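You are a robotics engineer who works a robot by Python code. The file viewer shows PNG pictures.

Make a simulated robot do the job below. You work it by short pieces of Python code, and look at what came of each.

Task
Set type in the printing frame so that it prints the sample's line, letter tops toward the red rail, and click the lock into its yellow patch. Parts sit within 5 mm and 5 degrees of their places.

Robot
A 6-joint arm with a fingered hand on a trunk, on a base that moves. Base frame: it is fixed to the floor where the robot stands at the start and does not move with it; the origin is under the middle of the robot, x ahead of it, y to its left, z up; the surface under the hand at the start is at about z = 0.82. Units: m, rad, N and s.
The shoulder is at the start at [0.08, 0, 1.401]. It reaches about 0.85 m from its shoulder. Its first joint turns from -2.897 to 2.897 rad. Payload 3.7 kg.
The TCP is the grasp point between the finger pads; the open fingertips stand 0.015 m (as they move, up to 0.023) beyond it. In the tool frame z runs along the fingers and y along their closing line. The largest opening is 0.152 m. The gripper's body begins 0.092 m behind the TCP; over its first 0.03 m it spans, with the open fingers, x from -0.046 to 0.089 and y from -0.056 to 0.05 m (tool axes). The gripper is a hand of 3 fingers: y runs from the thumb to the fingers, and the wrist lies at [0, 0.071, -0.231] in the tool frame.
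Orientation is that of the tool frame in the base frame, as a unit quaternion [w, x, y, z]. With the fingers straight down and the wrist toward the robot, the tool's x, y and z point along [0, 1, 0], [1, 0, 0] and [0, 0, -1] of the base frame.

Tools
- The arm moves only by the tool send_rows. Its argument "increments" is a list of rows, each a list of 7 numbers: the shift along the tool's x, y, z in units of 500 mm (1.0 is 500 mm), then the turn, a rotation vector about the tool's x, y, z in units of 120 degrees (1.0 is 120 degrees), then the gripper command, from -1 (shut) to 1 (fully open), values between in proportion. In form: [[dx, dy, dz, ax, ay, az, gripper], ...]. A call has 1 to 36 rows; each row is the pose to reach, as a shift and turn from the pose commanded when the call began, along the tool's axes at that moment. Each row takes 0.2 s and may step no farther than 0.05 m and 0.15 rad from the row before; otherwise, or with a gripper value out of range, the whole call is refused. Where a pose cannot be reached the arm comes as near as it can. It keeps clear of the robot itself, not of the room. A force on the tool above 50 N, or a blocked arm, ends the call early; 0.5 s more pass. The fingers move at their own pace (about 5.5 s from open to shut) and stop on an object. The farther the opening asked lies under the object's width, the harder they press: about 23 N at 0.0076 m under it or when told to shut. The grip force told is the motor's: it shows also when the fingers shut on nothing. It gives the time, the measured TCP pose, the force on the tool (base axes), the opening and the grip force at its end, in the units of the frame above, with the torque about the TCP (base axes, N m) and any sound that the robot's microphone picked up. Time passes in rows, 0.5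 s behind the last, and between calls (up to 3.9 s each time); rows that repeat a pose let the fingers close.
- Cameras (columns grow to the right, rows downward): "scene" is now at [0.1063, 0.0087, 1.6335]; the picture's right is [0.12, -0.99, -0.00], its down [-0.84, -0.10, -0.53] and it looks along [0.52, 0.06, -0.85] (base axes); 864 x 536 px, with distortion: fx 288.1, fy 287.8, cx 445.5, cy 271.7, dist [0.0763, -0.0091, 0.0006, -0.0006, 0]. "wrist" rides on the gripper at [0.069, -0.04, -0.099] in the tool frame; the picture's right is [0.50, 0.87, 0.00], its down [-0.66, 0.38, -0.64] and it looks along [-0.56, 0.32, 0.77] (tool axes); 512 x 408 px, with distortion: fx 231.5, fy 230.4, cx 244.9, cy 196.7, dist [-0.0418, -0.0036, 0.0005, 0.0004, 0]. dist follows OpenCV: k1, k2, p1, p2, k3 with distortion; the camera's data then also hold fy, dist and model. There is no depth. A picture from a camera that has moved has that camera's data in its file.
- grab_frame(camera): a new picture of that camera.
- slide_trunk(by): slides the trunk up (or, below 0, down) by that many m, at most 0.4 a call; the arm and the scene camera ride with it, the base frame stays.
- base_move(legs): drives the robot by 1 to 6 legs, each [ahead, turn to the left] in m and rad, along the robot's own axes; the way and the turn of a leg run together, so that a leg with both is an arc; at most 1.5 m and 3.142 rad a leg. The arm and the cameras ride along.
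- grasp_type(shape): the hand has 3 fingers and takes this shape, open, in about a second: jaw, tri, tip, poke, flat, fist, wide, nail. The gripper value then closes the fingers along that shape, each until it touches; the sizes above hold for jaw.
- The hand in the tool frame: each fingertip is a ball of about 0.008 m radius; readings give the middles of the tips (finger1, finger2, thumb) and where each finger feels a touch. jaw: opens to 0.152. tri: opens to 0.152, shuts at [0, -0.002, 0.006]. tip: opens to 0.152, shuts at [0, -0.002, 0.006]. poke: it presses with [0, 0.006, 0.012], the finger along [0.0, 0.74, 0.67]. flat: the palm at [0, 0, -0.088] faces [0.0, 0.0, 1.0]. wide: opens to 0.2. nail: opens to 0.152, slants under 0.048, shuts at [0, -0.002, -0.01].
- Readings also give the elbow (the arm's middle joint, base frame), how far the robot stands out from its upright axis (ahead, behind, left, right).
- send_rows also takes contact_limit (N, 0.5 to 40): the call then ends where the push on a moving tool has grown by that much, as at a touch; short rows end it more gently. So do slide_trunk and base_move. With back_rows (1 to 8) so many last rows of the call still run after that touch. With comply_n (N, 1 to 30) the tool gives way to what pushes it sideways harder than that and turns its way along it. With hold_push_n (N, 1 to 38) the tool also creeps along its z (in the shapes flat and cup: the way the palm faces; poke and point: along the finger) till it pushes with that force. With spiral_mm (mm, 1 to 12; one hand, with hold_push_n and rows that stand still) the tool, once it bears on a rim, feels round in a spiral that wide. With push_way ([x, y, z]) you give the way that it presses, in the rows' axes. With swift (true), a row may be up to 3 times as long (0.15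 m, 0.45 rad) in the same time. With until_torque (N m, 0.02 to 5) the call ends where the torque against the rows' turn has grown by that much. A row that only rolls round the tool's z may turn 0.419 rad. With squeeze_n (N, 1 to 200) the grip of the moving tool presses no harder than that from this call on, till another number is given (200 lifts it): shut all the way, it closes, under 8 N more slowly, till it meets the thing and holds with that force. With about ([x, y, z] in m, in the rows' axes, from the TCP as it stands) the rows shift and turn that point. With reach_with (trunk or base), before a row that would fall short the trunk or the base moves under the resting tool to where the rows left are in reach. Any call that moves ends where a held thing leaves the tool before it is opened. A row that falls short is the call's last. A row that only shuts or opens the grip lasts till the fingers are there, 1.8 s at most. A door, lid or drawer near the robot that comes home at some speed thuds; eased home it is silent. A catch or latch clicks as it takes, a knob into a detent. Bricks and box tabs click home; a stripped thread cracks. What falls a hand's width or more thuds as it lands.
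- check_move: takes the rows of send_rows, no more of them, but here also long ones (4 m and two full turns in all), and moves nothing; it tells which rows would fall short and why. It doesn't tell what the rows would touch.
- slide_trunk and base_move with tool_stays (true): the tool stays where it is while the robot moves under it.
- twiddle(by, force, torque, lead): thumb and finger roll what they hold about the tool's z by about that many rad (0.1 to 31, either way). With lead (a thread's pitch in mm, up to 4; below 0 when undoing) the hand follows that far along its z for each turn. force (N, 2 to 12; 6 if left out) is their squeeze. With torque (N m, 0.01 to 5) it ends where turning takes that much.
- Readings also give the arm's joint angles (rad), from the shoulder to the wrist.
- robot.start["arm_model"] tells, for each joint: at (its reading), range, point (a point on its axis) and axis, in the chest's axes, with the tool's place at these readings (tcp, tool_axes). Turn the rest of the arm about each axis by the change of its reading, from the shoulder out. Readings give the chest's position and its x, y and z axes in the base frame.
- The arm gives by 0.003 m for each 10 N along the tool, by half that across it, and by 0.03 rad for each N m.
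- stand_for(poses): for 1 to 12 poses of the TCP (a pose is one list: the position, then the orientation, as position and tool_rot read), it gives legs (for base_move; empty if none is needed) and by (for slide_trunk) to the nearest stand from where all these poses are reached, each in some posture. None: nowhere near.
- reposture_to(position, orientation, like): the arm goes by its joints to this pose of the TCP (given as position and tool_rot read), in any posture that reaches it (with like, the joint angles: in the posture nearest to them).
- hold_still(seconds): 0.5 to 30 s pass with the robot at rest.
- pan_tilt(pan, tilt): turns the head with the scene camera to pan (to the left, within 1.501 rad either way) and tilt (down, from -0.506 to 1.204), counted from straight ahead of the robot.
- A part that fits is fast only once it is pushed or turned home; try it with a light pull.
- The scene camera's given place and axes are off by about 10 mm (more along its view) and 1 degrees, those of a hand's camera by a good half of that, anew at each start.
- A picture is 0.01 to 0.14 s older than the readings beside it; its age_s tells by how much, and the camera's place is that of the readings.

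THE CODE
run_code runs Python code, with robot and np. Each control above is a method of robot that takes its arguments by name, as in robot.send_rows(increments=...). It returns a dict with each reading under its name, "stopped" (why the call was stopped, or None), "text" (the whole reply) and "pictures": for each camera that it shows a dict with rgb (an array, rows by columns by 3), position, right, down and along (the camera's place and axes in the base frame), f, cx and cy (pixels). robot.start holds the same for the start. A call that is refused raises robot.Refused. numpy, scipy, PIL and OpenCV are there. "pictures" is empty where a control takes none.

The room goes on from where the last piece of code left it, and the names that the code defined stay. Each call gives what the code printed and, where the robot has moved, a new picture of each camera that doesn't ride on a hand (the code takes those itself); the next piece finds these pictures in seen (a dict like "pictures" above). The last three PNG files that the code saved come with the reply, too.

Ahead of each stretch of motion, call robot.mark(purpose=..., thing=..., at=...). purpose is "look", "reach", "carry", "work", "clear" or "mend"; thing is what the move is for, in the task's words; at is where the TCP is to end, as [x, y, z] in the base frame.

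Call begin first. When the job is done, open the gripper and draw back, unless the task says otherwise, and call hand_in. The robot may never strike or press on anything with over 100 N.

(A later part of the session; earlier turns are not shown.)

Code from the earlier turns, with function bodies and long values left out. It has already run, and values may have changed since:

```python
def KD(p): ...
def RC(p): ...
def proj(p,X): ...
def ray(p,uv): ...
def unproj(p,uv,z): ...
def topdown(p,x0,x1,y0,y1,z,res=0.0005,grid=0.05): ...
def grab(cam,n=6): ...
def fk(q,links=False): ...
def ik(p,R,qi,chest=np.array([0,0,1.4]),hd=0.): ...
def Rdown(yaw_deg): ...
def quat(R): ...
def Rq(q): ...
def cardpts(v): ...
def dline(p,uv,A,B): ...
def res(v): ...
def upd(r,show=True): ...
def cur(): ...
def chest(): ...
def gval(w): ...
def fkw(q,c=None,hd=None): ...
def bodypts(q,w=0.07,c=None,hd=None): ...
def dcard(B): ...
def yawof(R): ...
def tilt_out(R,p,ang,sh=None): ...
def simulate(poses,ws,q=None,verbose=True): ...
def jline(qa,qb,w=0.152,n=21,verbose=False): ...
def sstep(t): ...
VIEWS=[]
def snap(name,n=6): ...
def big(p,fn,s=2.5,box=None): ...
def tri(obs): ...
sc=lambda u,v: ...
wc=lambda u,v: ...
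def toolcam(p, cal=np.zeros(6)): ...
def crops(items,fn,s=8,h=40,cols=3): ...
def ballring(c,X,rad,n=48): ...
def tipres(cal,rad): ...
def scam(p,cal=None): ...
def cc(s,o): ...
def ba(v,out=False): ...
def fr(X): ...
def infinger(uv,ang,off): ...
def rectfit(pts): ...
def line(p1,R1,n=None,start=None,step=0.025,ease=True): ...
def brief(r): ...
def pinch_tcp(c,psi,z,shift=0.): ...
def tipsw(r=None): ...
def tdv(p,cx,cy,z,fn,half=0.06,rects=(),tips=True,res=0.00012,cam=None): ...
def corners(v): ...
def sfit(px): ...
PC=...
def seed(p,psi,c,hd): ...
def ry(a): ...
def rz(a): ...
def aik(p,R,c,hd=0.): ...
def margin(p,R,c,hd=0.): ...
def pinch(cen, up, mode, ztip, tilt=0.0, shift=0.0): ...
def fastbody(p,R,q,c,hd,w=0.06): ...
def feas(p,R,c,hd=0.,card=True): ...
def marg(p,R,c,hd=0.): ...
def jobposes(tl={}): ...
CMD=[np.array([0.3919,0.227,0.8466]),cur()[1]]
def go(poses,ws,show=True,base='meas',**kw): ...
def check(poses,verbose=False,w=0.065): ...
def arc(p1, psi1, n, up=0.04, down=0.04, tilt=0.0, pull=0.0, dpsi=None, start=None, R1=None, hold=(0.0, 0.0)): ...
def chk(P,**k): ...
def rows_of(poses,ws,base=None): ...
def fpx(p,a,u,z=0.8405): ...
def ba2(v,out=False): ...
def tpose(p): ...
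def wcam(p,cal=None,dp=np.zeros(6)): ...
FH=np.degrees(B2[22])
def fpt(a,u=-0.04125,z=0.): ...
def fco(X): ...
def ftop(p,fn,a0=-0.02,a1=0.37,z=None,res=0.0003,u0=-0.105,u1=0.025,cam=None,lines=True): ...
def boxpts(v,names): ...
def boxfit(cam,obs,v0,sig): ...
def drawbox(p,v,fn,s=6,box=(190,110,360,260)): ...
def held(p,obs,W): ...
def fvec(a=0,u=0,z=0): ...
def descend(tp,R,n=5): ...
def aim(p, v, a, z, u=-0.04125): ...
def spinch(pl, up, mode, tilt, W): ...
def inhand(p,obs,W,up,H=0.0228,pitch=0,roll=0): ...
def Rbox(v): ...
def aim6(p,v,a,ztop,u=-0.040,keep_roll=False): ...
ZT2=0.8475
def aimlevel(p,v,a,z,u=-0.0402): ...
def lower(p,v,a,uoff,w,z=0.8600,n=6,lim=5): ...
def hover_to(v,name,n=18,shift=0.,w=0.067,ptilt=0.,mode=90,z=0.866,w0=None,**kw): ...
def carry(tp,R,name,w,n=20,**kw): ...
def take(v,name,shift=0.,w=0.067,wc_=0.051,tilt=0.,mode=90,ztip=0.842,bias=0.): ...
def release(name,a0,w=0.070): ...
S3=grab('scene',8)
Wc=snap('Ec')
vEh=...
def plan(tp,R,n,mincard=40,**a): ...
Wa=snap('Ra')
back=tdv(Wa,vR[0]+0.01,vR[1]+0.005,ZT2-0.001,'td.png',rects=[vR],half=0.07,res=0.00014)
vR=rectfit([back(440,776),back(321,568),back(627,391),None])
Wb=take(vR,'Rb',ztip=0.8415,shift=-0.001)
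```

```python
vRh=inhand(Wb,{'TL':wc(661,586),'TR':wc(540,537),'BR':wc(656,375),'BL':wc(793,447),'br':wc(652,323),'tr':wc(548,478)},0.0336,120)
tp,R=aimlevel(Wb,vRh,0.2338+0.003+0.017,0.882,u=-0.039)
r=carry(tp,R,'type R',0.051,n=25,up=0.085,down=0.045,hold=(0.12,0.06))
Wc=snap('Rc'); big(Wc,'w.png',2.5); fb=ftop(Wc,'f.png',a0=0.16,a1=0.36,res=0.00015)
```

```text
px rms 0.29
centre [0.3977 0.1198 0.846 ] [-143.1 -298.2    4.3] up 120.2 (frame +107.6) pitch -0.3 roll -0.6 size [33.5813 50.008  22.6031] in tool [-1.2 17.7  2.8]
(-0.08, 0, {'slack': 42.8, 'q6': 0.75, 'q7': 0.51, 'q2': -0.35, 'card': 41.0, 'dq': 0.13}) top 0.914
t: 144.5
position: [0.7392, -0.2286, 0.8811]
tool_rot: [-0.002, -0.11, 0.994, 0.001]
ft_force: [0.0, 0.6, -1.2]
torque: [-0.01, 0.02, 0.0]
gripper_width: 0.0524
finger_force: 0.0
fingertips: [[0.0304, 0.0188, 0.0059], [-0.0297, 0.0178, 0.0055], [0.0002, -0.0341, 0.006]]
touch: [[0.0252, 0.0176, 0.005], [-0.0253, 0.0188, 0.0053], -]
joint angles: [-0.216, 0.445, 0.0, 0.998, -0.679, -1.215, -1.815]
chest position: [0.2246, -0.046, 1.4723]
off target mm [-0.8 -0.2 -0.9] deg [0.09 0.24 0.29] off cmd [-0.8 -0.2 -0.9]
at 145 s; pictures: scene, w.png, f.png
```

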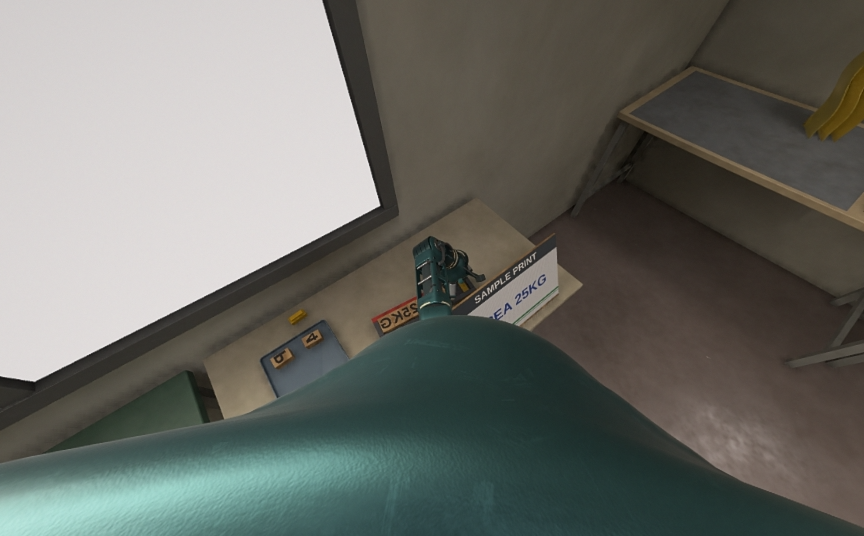

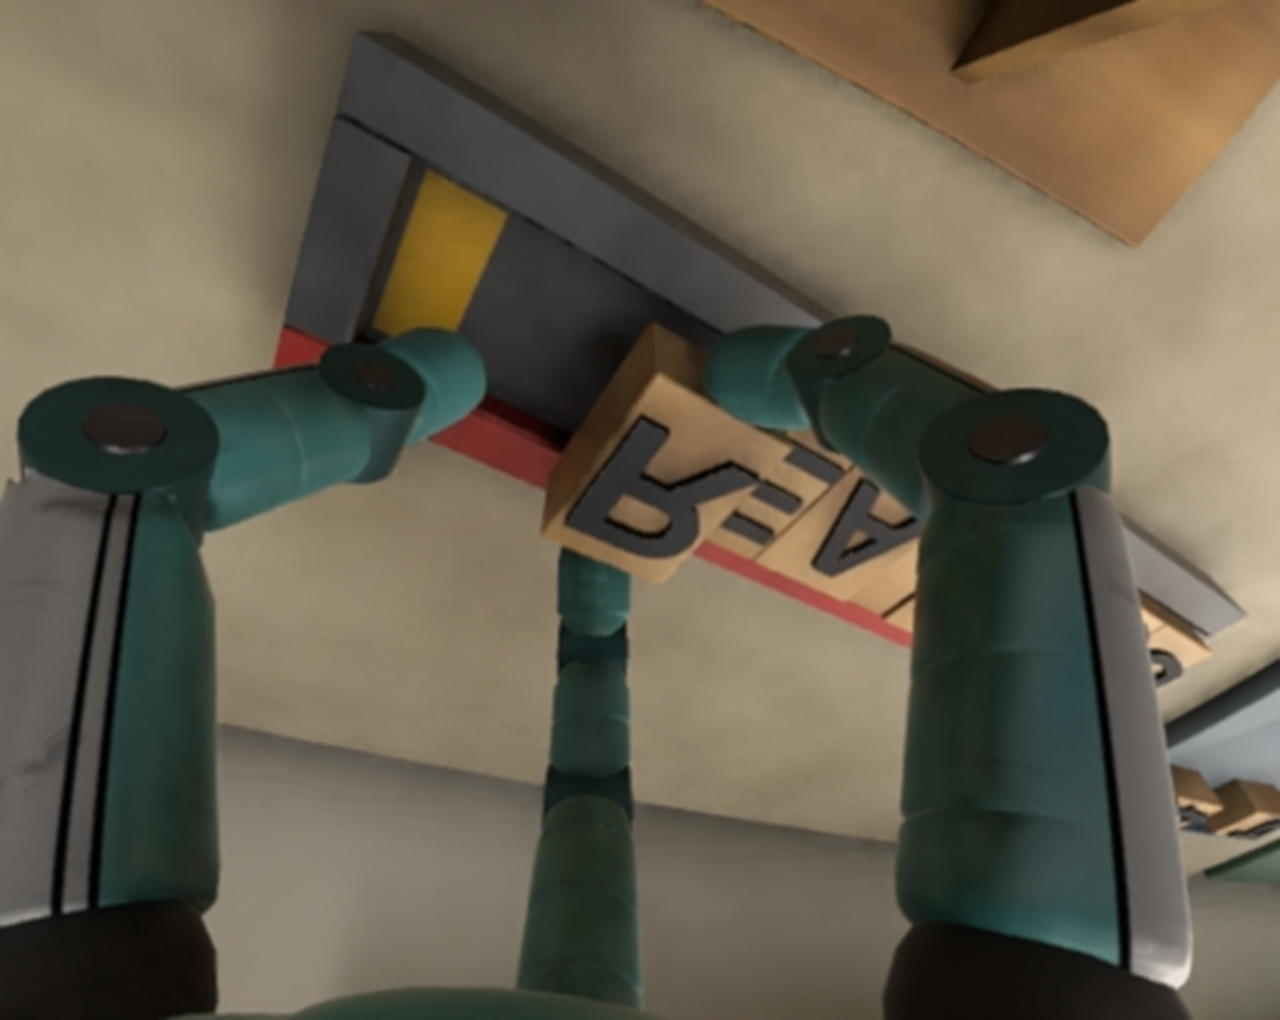

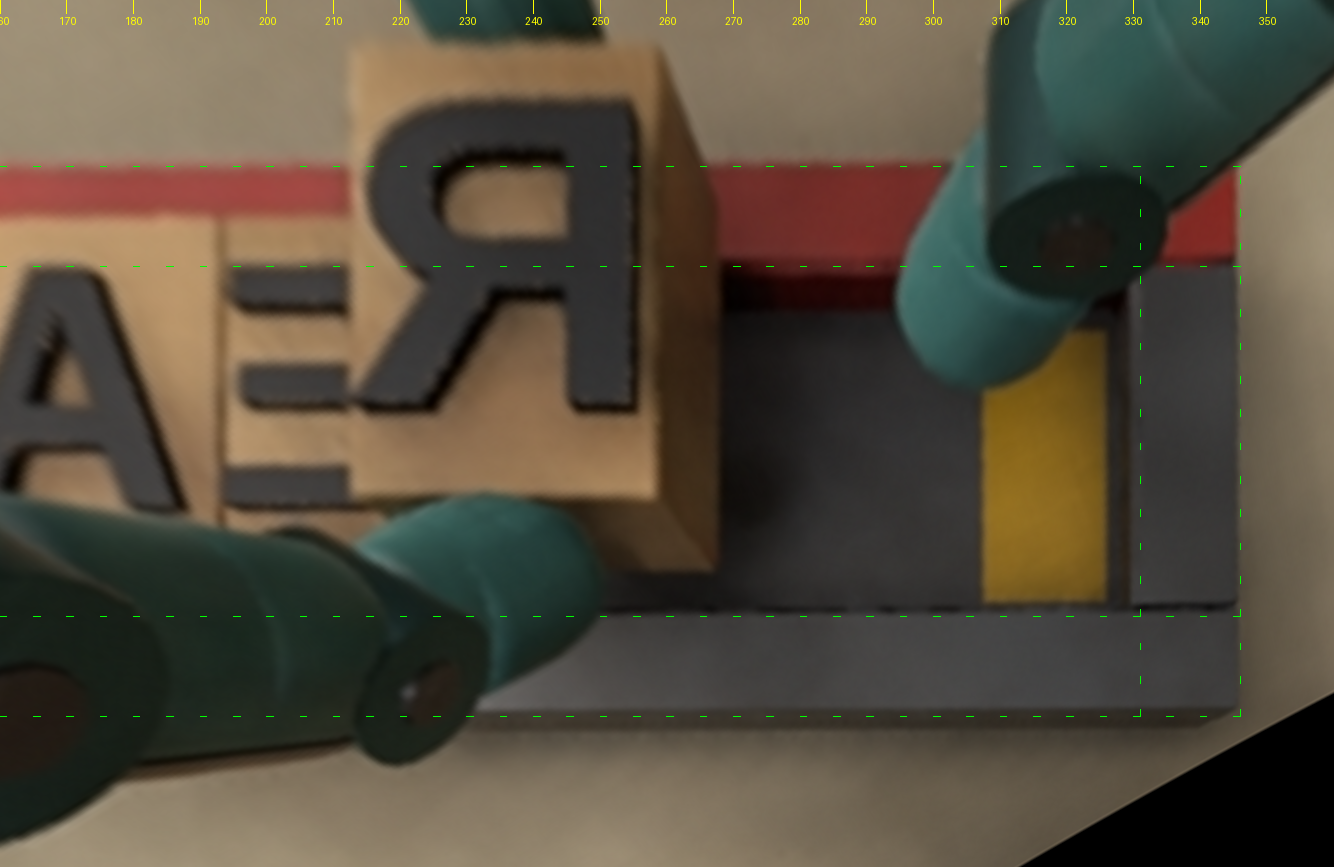

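```python
vRh=inhand(Wc,{'TL':wc(661,584),'TR':wc(540,535),'BR':wc(655,372),'BL':wc(792,444),'br':wc(653,321),'tr':wc(548,476)},0.0336,FH)
print(fco(boxpts(vRh,['tl','tr','br','bl'])).round(1))
r=lower(Wc,vRh,0.2338+0.0168+0.003,1.5,0.051,z=0.8605)
if cur()[0][2]<0.8635:
    p,R=CMD
    r=go([(p+fvec(-d,0,0),R) for d in (2,4,5.5)],0.051,base='cmd',contact_limit=3)
    We=release('type R',0.15,w=0.073)
big(snap('Rd'),'w.png',2)
```

```text
px rms 0.4
centre [ 0.7367 -0.2114  0.8778] [254.2 -39.8  36.2] up 13.1 (frame +0.5) pitch -0.6 roll -0.0 size [33.4247 50.0157 22.5693] in tool [-0.9 17.4  3.1]
[[237.3 -15.2  13.3]
 [270.7 -14.9  13.3]
 [271.1 -65.   13.9]
 [237.7 -65.2  13.9]]
shift [ -0.6   0.1 -20.6] turn -0.5
t: 146.2
position: [0.7397, -0.2286, 0.8616]
tool_rot: [-0.002, -0.107, 0.994, 0.0]
ft_force: [0.5, -0.4, 0.0]
torque: [-0.03, 0.01, -0.01]
gripper_width: 0.0521
finger_force: 0.0
fingertips: [[0.0304, 0.0188, 0.0059], [-0.0295, 0.0169, 0.0061], [0.0002, -0.0341, 0.006]]
touch: [[0.0247, 0.018, 0.0069], [-0.0254, 0.0164, 0.0059], -]
joint angles: [-0.218, 0.476, 0.0, 0.864, -0.709, -1.14, -1.735]
chest position: [0.2246, -0.046, 1.4723]
off target mm [ 0.5 -0.6  1.1] deg [-0.11 -0.01  0.12] off cmd [-0.3 -0.7  0.2]
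t: 147.2
position: [0.7384, -0.2244, 0.8617]
tool_rot: [-0.002, -0.108, 0.994, -0.001]
ft_force: [-0.1, -2.9, -0.2]
torque: [-0.01, 0.05, 0.06]
gripper_width: 0.0518
finger_force: 0.0
fingertips: [[0.0313, 0.017, 0.0061], [-0.0295, 0.0185, 0.0063], [0.0002, -0.0341, 0.006]]
touch: [[0.0251, 0.0169, 0.0061], [-0.0248, 0.0178, 0.0064], -]
joint angles: [-0.229, 0.468, 0.0, 0.878, -0.71, -1.15, -1.73]
chest position: [0.2255, -0.0464, 1.4728]
off target mm [-0.4 -1.9  0.3] deg [-0.14  0.22  0.52] off cmd [-0.4 -1.9  0.3]
released None [0.0, -0.4, -0.3] None []
at 149 s; pictures: scene, f.png, w.png
```

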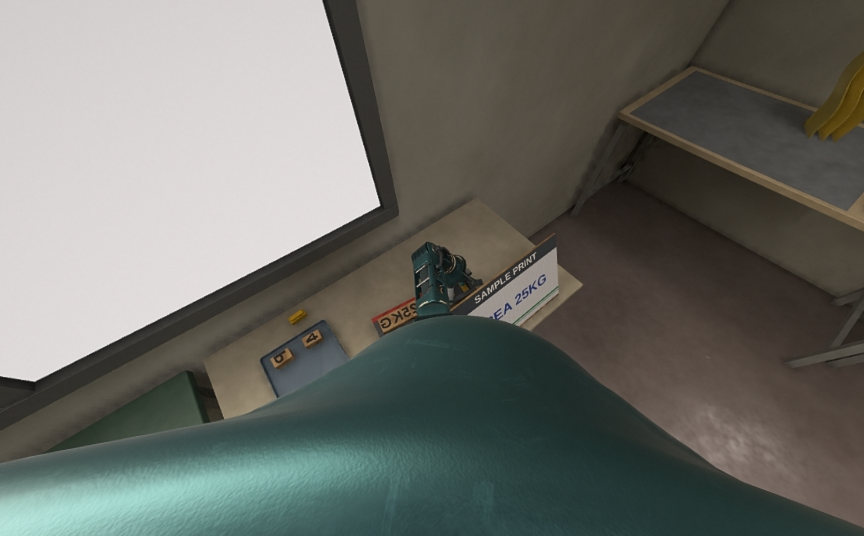

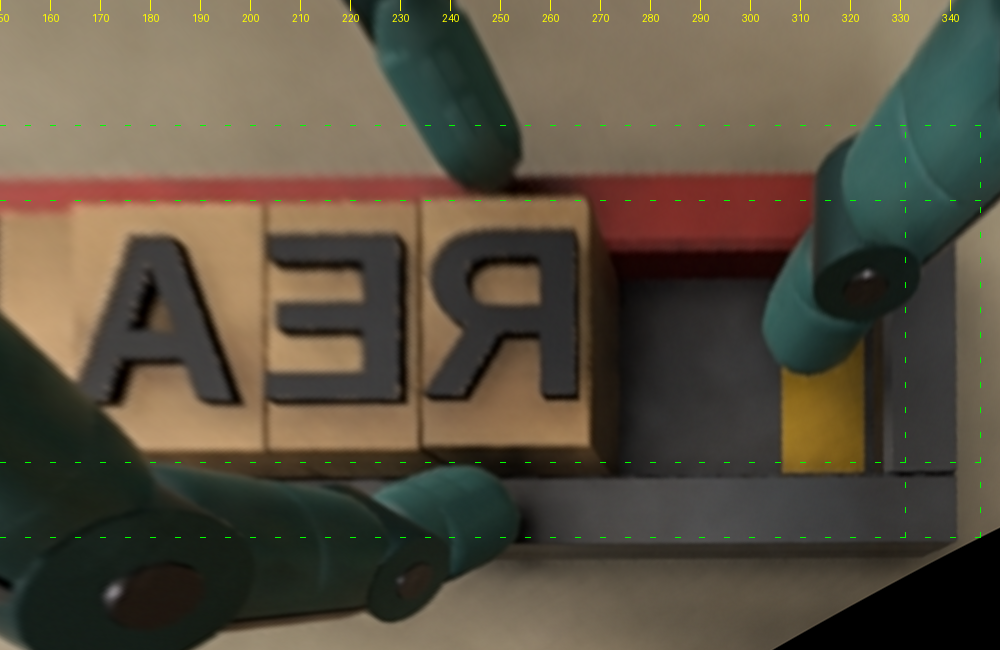

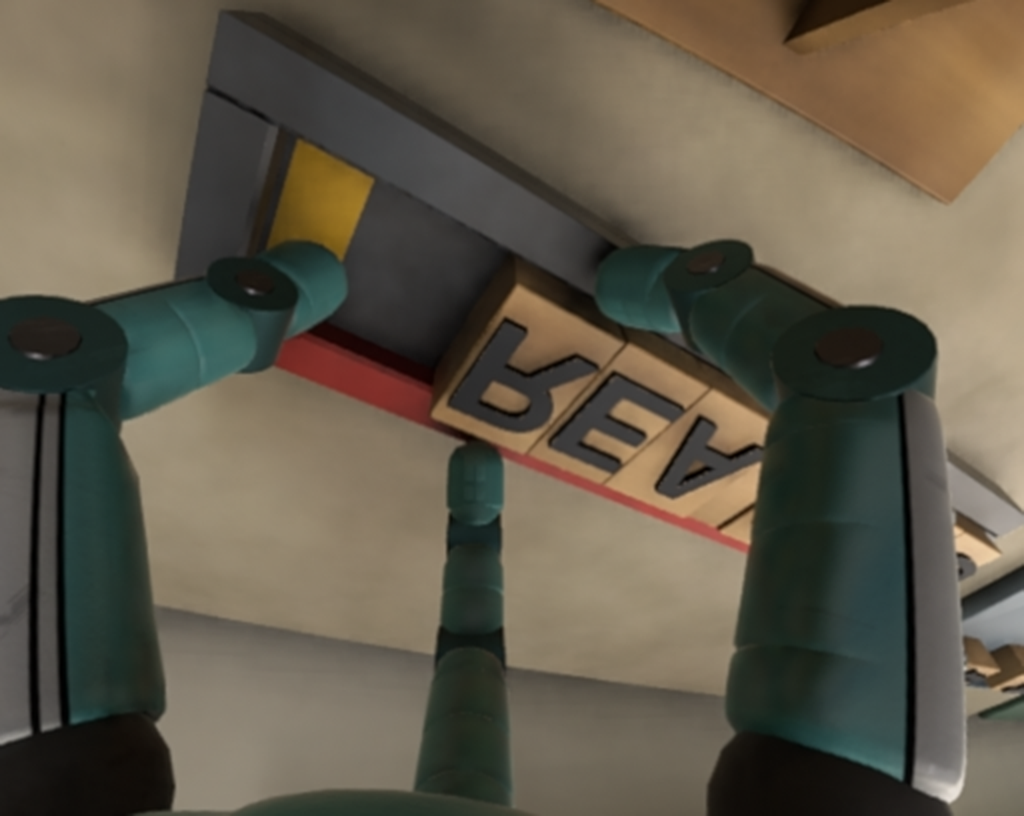

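```python
vU=PC['U']
r=hover_to(vU,'type U',21,z=0.864,w0=0.073,down=0.03)
Wa=snap('Ua'); big(Wa,'w.png',2); back=tdv(Wa,vU[0]+0.005,vU[1]-0.015,ZT2-0.001,'td.png',rects=[vU,PC['F']],half=0.07,res=0.00014)
```

```text
(0, 10, {'slack': 36.9, 'q6': -0.04, 'q7': 1.2, 'q2': -0.04, 'card': 9.0, 'dq': 0.12}) top 0.902
Traceback (most recent call last):
  File "code74", line 3, in <module>
    r=hover_to(vU,'type U',21,z=0.864,w0=0.073,down=0.03)
  File "code57", line 11, in hover_to
    a=dict(up=0.065,down=0.035,hold=(0.12,0.06)); a.update(kw); P=plan(tp,R,n,**a)
                                                                  ~~~~^^^^^^^^^^^^
  File "code70", line 8, in plan
    b=max(cands,key=lambda c:c[0]); print(b[1:4],'top',round(float(max(p[2] for p,_ in b[4])),3)); assert b[3]['card']>=25 and b[3]['q6']>0 and b[3]['slack']>1; return b[4]
                                                                                                          ^^^^^^^^^^^^^^^^^^^^^^^^^^^^^^^^^^^^^^^^^^^^^^^^^^^^^
AssertionError
at 149 s; pictures: none, as the robot has not moved
```

```python
c,hd=chest()
for dy,tl in [(0,0),(7,0),(0,-6),(7,-6),(0,8),(7,8),(15,0),(25,0)]:
    print(dy,tl,[marg(*pinch(vU,vU[2]+dy,90,z,tl),c,hd)[:2].round(1).tolist() for z in (0.8415,0.862,0.88)],'put',marg(*pinch(fpt(0.288),FH+dy,90,0.854,tl),c,hd).round(1))
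```

```text
0 0 [[5.9, 1.1], [7.4, -0.2], [8.6, -1.3]] put [ 1.9 16.  15.5 10.   1.3]
7 0 [[6.2, 1.8], [7.7, 0.6], [8.9, -0.5]] put [ 2.3 17.1 13.9  9.7  1.1]
0 -6 [[7.5, 1.9], [9.0, 0.6], [10.2, -0.4]] put [ 1.2 16.6 14.6 10.6  1.6]
7 -6 [[7.7, 2.7], [9.1, 1.4], [10.4, 0.4]] put [ 1.4 17.5 12.9 10.4  1.5]
0 8 [[3.5, 0.5], [4.9, -1.0], [6.1, -2.1]] put [ 2.3 15.5 17.1  9.4  1. ]
7 8 [[3.9, 1.1], [5.4, -0.3], [6.6, -1.3]] put [ 3.  16.8 15.5  9.   0.8]
15 0 [[6.6, 2.8], [8.1, 1.6], [9.3, 0.6]] put [ 2.7 18.3 11.9  9.4  1. ]
25 0 [[7.1, 4.1], [8.6, 3.0], [9.9, 2.0]] put [ 3.2 19.7  9.2  9.1  0.9]
at 149 s; pictures: none, as the robot has not moved
```

```python
def plan(tp,R,n,mincard=40,**a):
    cands=[]
    for yb in (0,10,20):
      for pull in (0,-0.02,-0.04,-0.06,-0.08,-0.1):
        for tl in (0,5,10):
            P=arc(tp,yawof(R),n,R1=R,tilt=tl,pull=pull,**a)
            P=[(p,rz(np.radians(yb)*np.sin(np.pi*(i+1)/n))@Rr) for i,(p,Rr) in enumerate(P)]; m=chk(P)
            sc_=min(m['q6']/0.03,m['slack']/8,m['card']/mincard,m['q7']/0.08,1)-0.5*abs(pull)-0.002*tl-0.002*yb; cands.append((sc_,pull,(tl,yb),m,P))
    b=max(cands,key=lambda c:c[0]); print(b[1:4],'top',round(float(max(p[2] for p,_ in b[4])),3)); assert b[3]['card']>=25 and b[3]['q6']>0 and b[3]['slack']>1; return b[4]
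vUo=vU+[0,0,7,0,0]
r=hover_to(vUo,'type U',21,z=0.863,w0=0.073,down=0.03,hold=(0.12,0.03))
Wa=snap('Ua'); big(Wa,'w.png',2); back=tdv(Wa,vU[0]+0.005,vU[1]-0.015,ZT2-0.001,'td.png',rects=[vU,PC['F']],half=0.07,res=0.00014)
```

```text
(-0.04, (0, 10), {'slack': 38.2, 'q6': 0.03, 'q7': 1.08, 'q2': 0.14, 'card': 36.0, 'dq': 0.12}) top 0.901
t: 153.6
position: [0.483, 0.1986, 0.8701]
tool_rot: [-0.001, -0.193, 0.981, 0.0]
ft_force: [-0.6, -0.1, 0.4]
torque: [0.01, 0.03, 0.01]
gripper_width: 0.0667
finger_force: 0.1
fingertips: [[0.036, 0.0214, 0.006], [-0.036, 0.0203, 0.0067], [0.0, -0.042, 0.0063]]
joint angles: [-1.541, 0.246, 0.0, 1.269, -0.536, -1.976, -0.92]
chest position: [0.2243, -0.0459, 1.4717]
off target mm [-2.   0.1  0.3] deg [-0.02  0.11  0.3 ] off cmd [-2.   0.1  0.3]
at 154 s; pictures: scene, w.png, td.png
```

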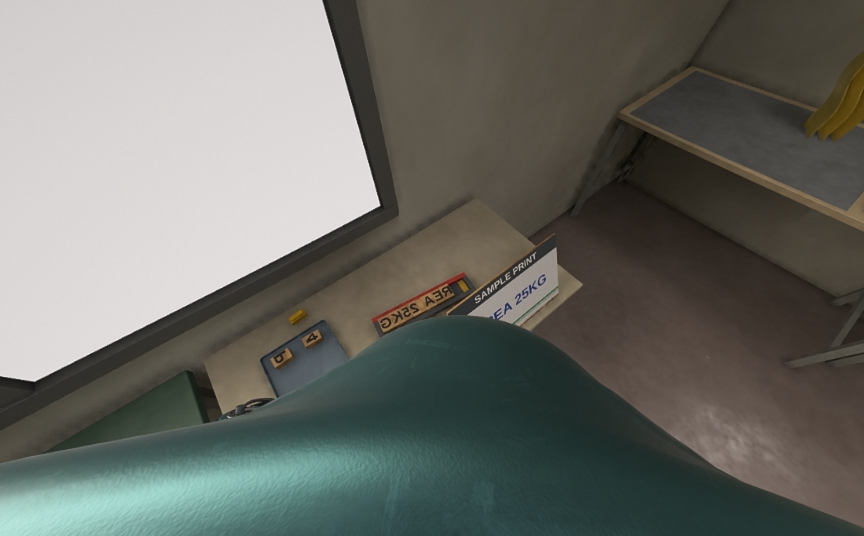

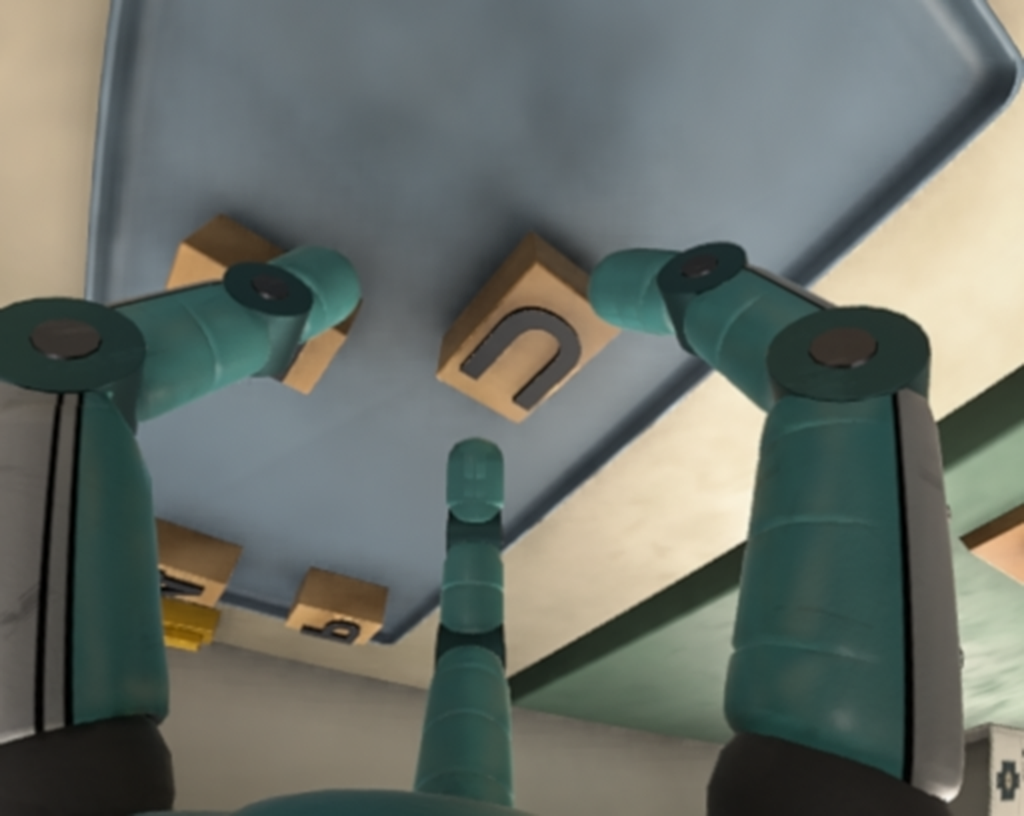

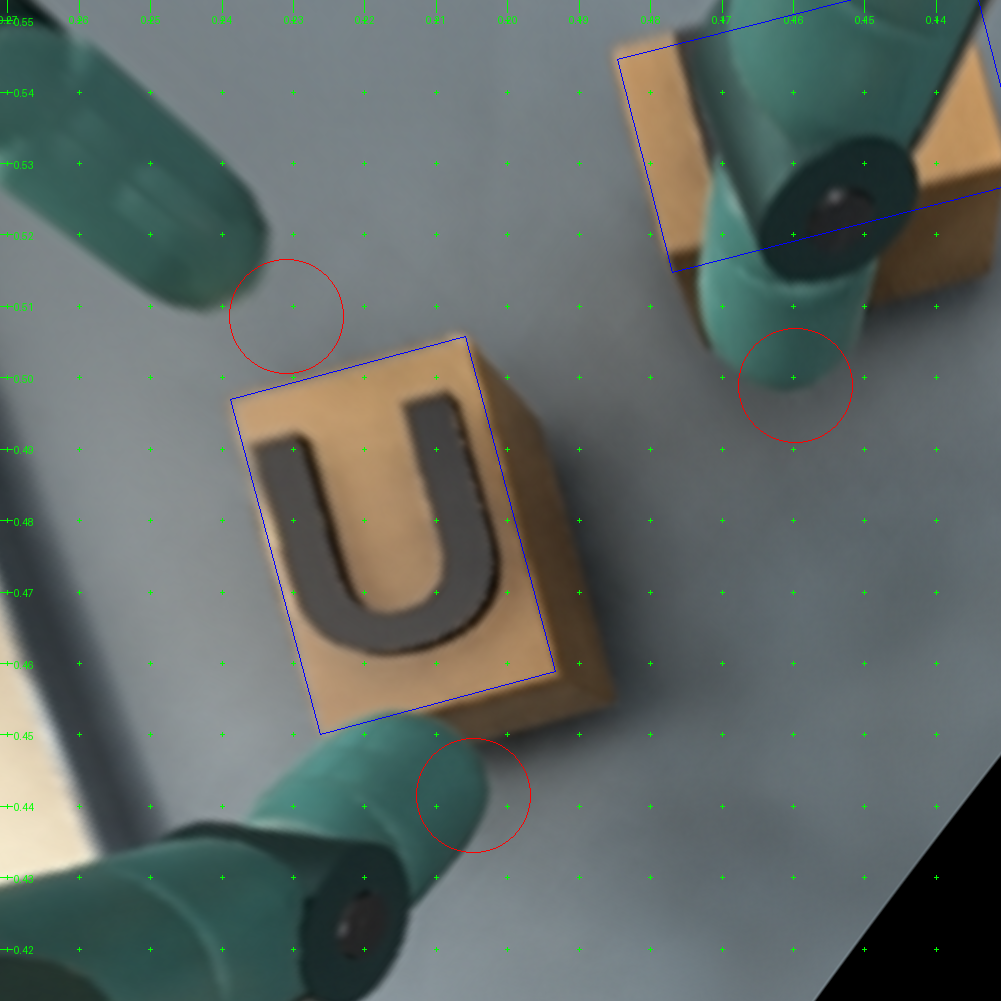

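```python
vUo=np.array([0.4778,0.2161,15+6,0.0345,0.05])
Wb=take(vUo,'Ub',ztip=0.8415,shift=-0.001)
big(Wb,'w.png',2.5)
```

```text
t: 155.0
position: [0.4846, 0.1985, 0.848]
tool_rot: [-0.001, -0.18, 0.984, 0.001]
ft_force: [-0.9, 0.0, -0.3]
torque: [-0.01, 0.04, 0.03]
gripper_width: 0.0667
finger_force: 0.0
fingertips: [[0.036, 0.0214, 0.006], [-0.036, 0.0203, 0.0067], [0.0, -0.042, 0.0063]]
joint angles: [-1.538, 0.269, 0.0, 1.148, -0.51, -1.901, -0.852]
chest position: [0.2244, -0.0458, 1.4717]
off target mm [ 1.  -0.9 -0.3] deg [ 0.09  0.13 -0.27] off cmd [-1.1 -0.7 -0. ]
t: 156.3
position: [0.4846, 0.1984, 0.8481]
tool_rot: [-0.001, -0.18, 0.984, 0.001]
ft_force: [0.9, 0.3, 0.1]
mean force: [0.12, 0.06, -0.01]
torque: [0.0, 0.03, 0.03]
gripper_width: 0.0536
finger_force: 0.0
fingertips: [[0.0321, 0.0182, 0.0057], [-0.0316, 0.0185, 0.0058], [-0.0006, -0.0316, 0.0043]]
touch: [[0.0245, 0.0179, 0.006], [-0.0246, 0.019, 0.0057], -]
joint angles: [-1.538, 0.269, 0.0, 1.15, -0.51, -1.901, -0.852]
chest position: [0.2244, -0.0458, 1.4717]
off target mm [-1.1 -0.8  0.1] deg [0.07 0.25 0.03] off cmd [-1.1 -0.8  0.1]
at 156 s; pictures: scene, w.png
```

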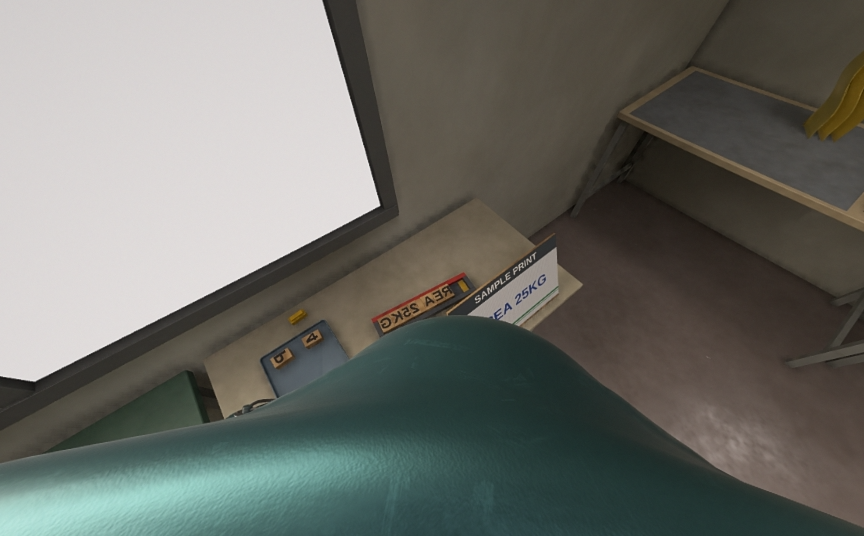

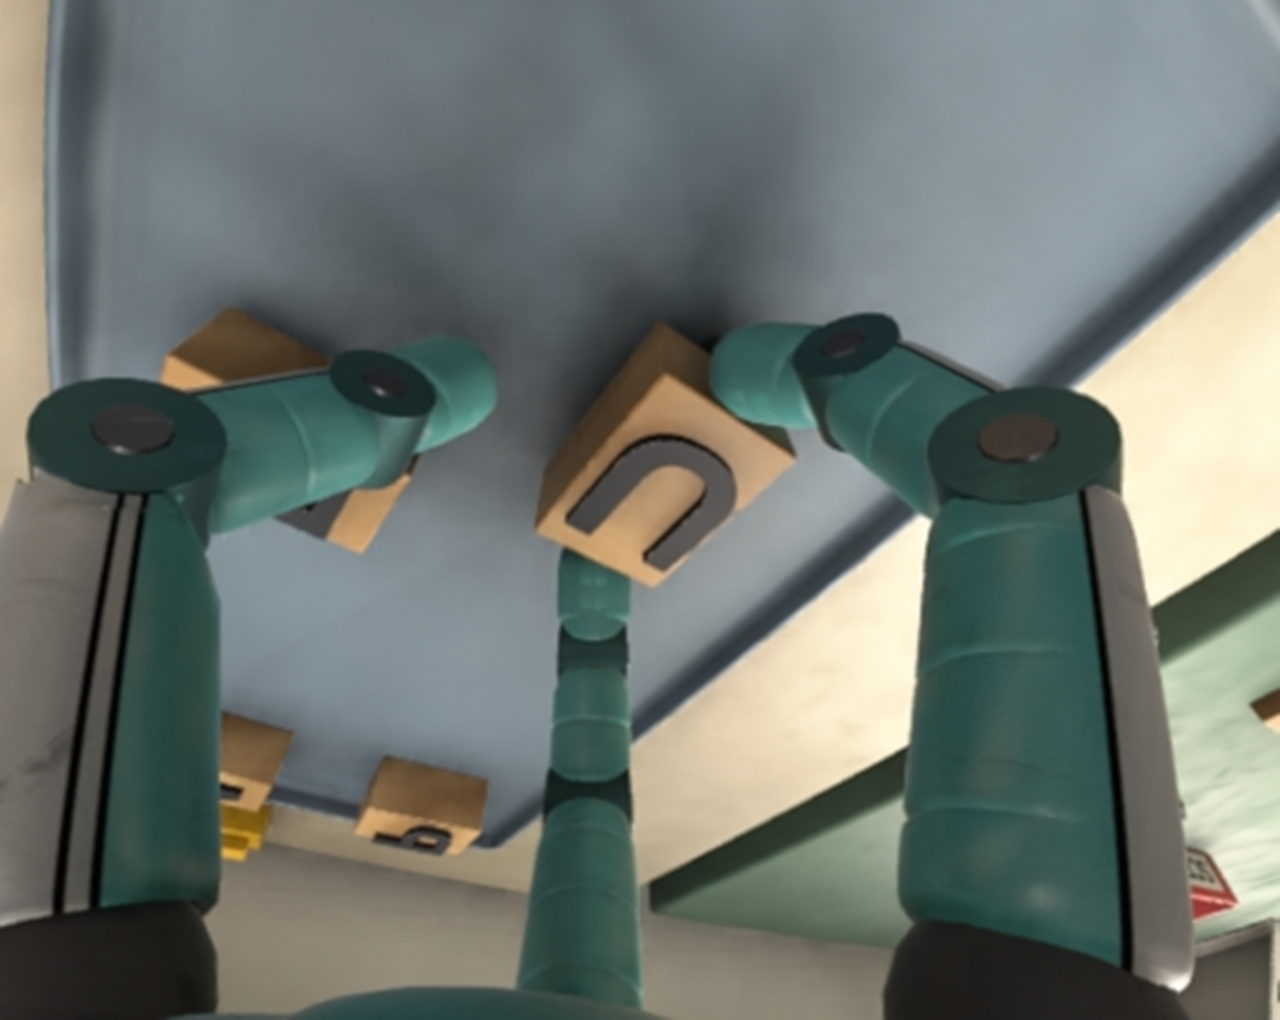

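```python
vUh=inhand(Wb,{'TL':wc(651,589),'TR':wc(534,528),'BR':wc(665,373),'BL':wc(797,459),'br':wc(660,320),'tr':wc(543,471)},0.0345,15)
tp,R=aimlevel(Wb,vUh,0.2676+0.003+0.0173,0.882,u=-0.039)
r=carry(tp,R,'type U',0.051,n=25,up=0.10,down=0.04,hold=(0.14,0.06))
Wc=snap('Uc'); big(Wc,'w.png',2.5); fb=ftop(Wc,'f.png',a0=0.18,a1=0.38,res=0.00015)
```

```text
px rms 0.43
centre [0.4804 0.2155 0.8455] [-218.5 -196.6    3.9] up 16.6 (frame +4.0) pitch -0.6 roll 0.7 size [34.5276 49.9958 22.8792] in tool [-1.2 17.3  2.3]
(-0.06, (0, 20), {'slack': 34.7, 'q6': 0.04, 'q7': 0.85, 'q2': 0.13, 'card': 40.0, 'dq': 0.12}) top 0.918
t: 161.8
position: [0.7496, -0.2619, 0.8824]
tool_rot: [-0.002, -0.147, 0.989, 0.002]
ft_force: [0.5, 0.4, 0.7]
torque: [-0.01, -0.07, 0.02]
gripper_width: 0.0519
finger_force: 0.0
fingertips: [[0.0297, 0.0191, 0.0067], [-0.03, 0.018, 0.0059], [0.0001, -0.0342, 0.0063]]
touch: [[0.0247, 0.0167, 0.007], [-0.0251, 0.0182, 0.0063], -]
joint angles: [-0.143, 0.499, 0.0, 0.908, -0.66, -1.094, -1.915]
chest position: [0.2247, -0.046, 1.4717]
off target mm [ 0.9 -0.8  0.4] deg [0.19 0.26 0.17] off cmd [ 0.9 -0.8  0.4]
at 162 s; pictures: scene, w.png, f.png
```

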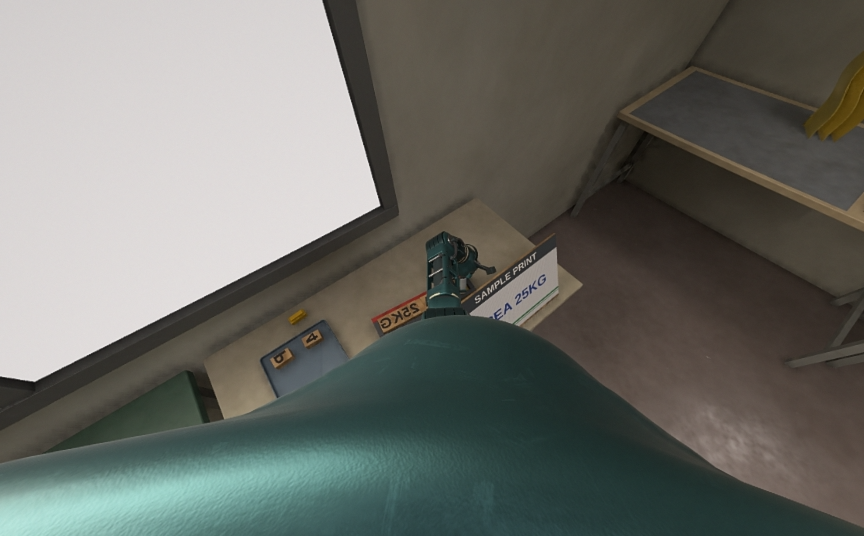

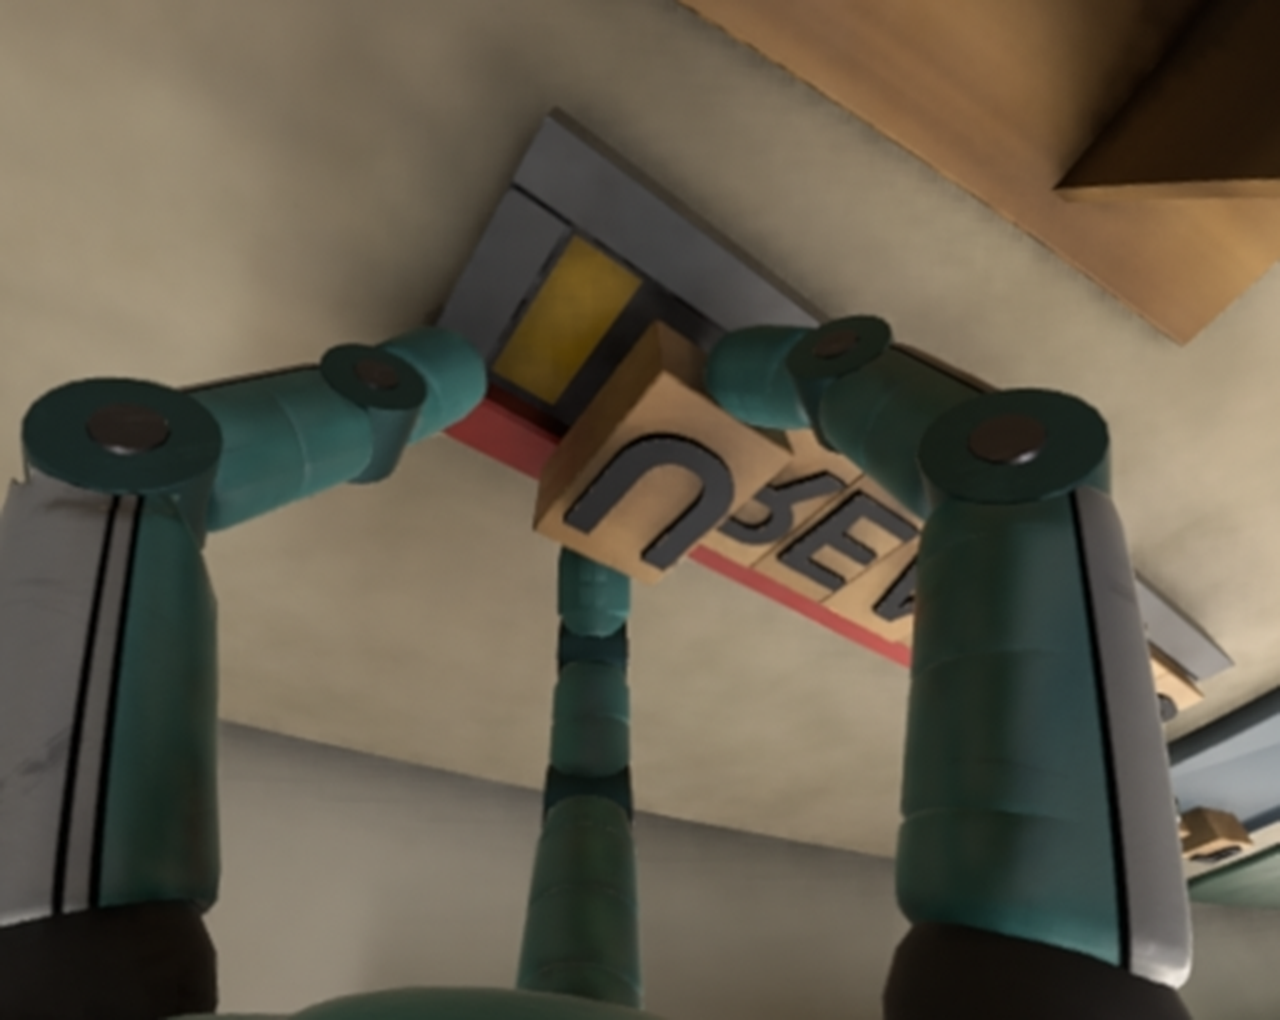

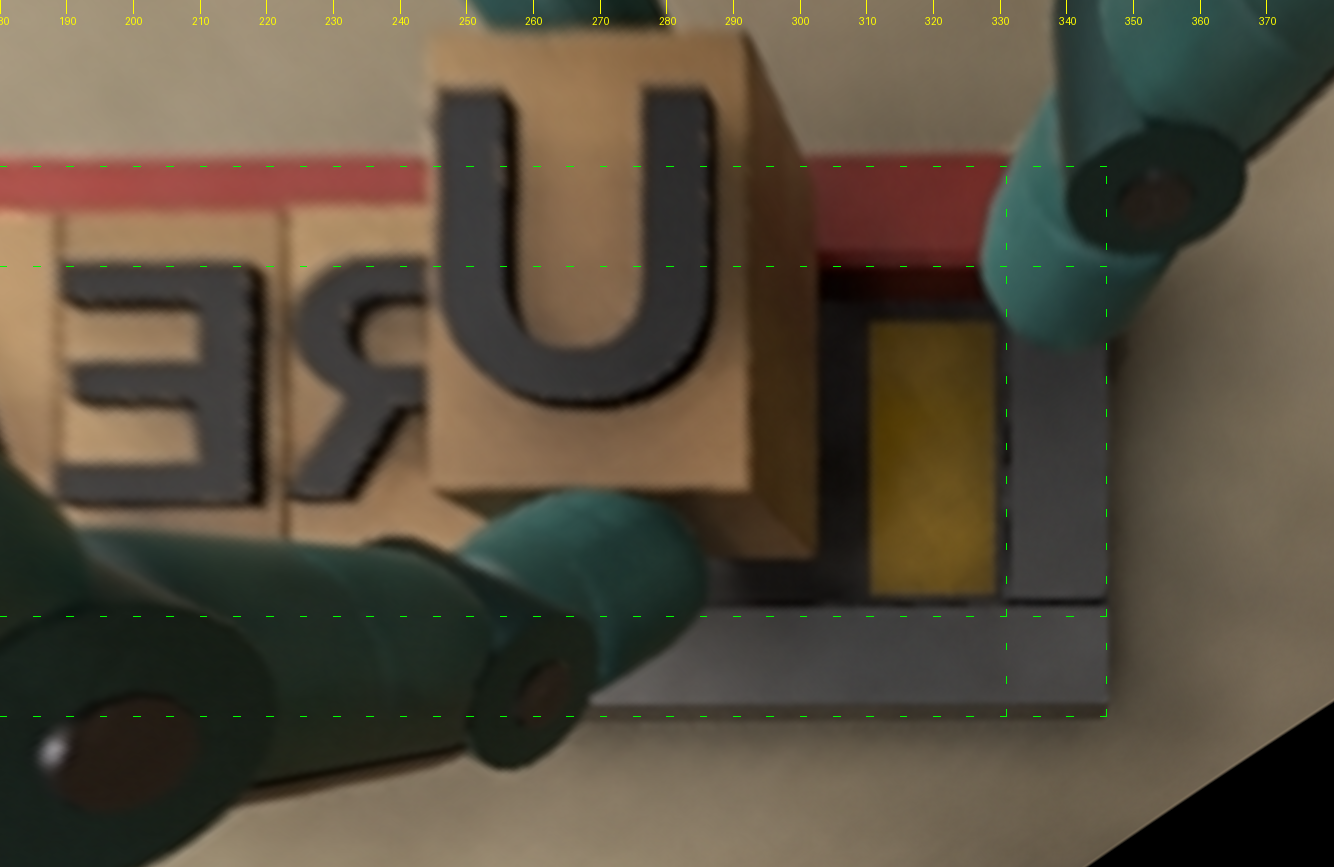

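```python
vUh=inhand(Wc,{'TL':wc(650,587),'TR':wc(532,527),'BR':wc(663,371),'BL':wc(794,455),'br':wc(659,319),'tr':wc(541,470)},0.0345,FH)
print(fco(boxpts(vUh,['tl','tr','br','bl'])).round(1))
r=lower(Wc,vUh,0.2676+0.0173+0.003,2.0,0.051,z=0.8603)
if cur()[0][2]<0.8635:
    p,R=CMD
    r=go([(p+fvec(-d,0,0),R) for d in (2,4,6)],0.051,base='cmd',contact_limit=4)
    We=release('type U',0.17,w=0.073)
big(snap('Ud'),'w.png',2)
```

```text
px rms 0.4
centre [ 0.7463 -0.2451  0.8792] [289.2 -37.8  37.6] up 12.7 (frame +0.1) pitch -0.5 roll 0.6 size [34.3127 50.01   22.7459] in tool [-1.2 16.8  2.8]
[[271.7 -13.1  14.8]
 [306.  -13.   14.5]
 [306.1 -63.   14.9]
 [271.8 -63.1  15.2]]
shift [ -1.1  -1.3 -22.1] turn -0.1
t: 163.6
position: [0.7479, -0.2592, 0.8607]
tool_rot: [-0.002, -0.145, 0.989, 0.002]
ft_force: [1.2, 0.3, 0.5]
torque: [0.05, 0.0, -0.06]
gripper_width: 0.0519
finger_force: 0.0
fingertips: [[0.0302, 0.0174, 0.0068], [-0.03, 0.018, 0.0059], [0.0001, -0.0342, 0.0063]]
touch: [[0.0252, 0.0175, 0.0054], [-0.0252, 0.0174, 0.0058], -]
joint angles: [-0.145, 0.531, 0.0, 0.761, -0.7, -1.009, -1.827]
chest position: [0.2248, -0.0461, 1.4717]
off target mm [-0.2  1.9  0.4] deg [-0.    0.   -0.14] off cmd [0.6 1.2 0.8]
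t: 165.3
position: [0.7458, -0.2575, 0.8587]
tool_rot: [-0.003, -0.145, 0.989, 0.002]
ft_force: [0.9, -0.8, 0.2]
torque: [0.02, 0.03, 0.0]
gripper_width: 0.0515
finger_force: 0.0
fingertips: [[0.0302, 0.0174, 0.0068], [-0.0301, 0.0169, 0.0057], [0.0001, -0.0342, 0.0063]]
touch: [[0.0253, 0.0173, 0.0059], [-0.0247, 0.0174, 0.0053], -]
joint angles: [-0.152, 0.525, 0.0, 0.77, -0.702, -1.014, -1.824]
chest position: [0.2247, -0.0464, 1.4717]
stopped in row 3: the force on the tool changed by as much as was asked; the commanded pose now lies on the row's line, as far along as the tool got
off target mm [-0.2 -3.  -1.2] deg [0.18 0.37 0.04] off cmd [0. 0. 0.]
released None [0.2, -0.1, -0.8] None []
at 167 s; pictures: scene, f.png, w.png
```

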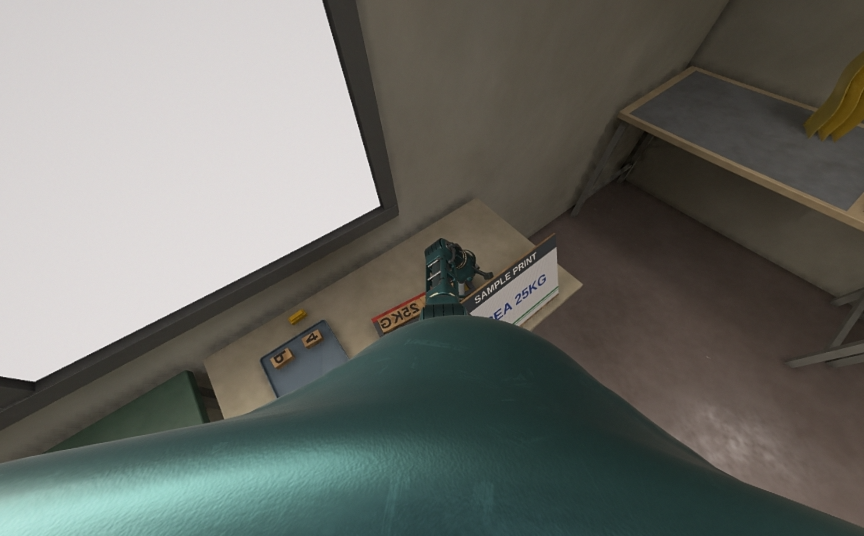

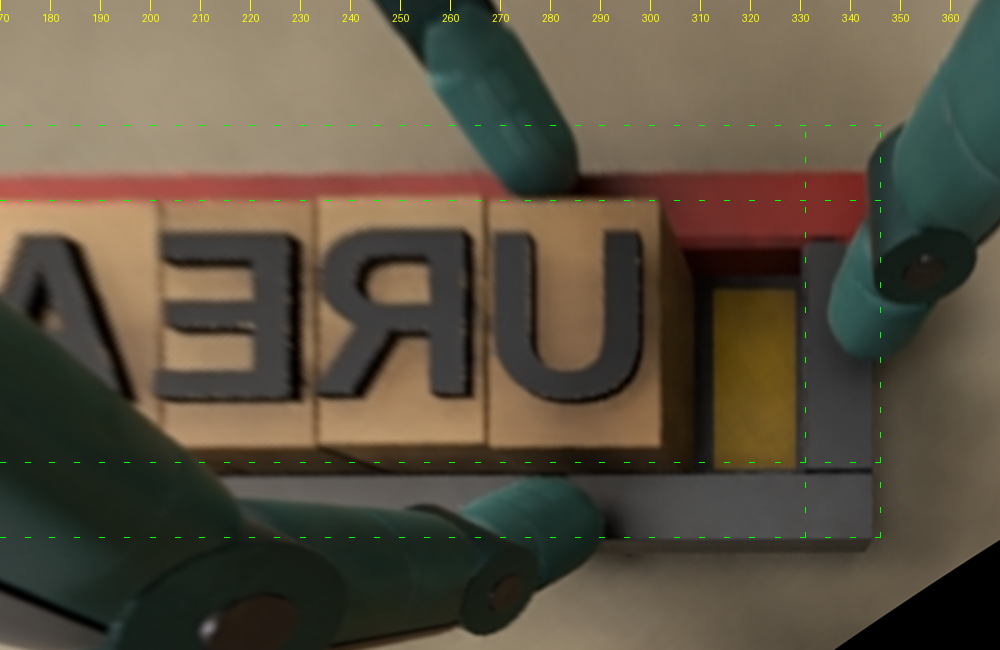

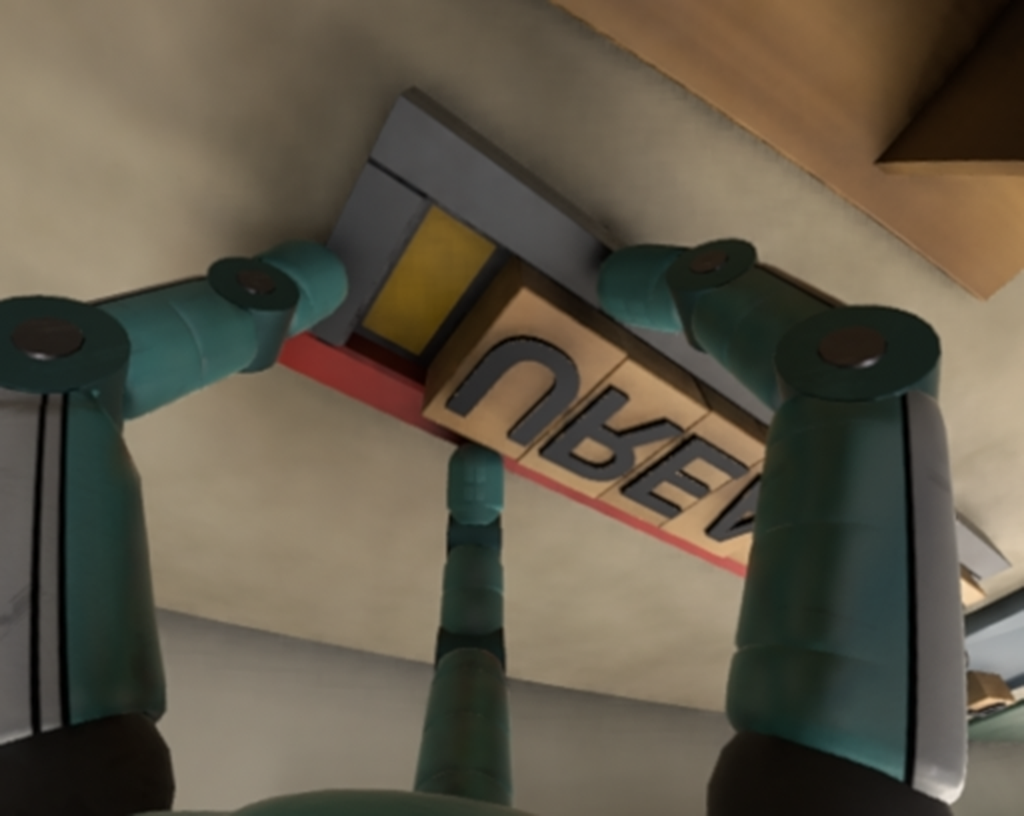

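```python
VI={p['name']:p for p in VIEWS}
Lc=np.array([0.806,0.266,0.835])
items=[(VI[k],proj(wcam(VI[k]),Lc),[]) for k in ('w7','w9','k8','5a')]
crops(items,'c.png',s=10,h=32,cols=2); ORG={k:(int(it[1][0])-32,int(it[1][1])-32) for k,it in zip(('w7','w9','k8','5a'),items)}; print(ORG)
big(S3,'s.png',24,(280,302,314,330))
```

```text
{'w7': (302, 287), 'w9': (306, 304), 'k8': (443, 202), '5a': (135, 307)}
at 167 s; pictures: c.png, s.png
```

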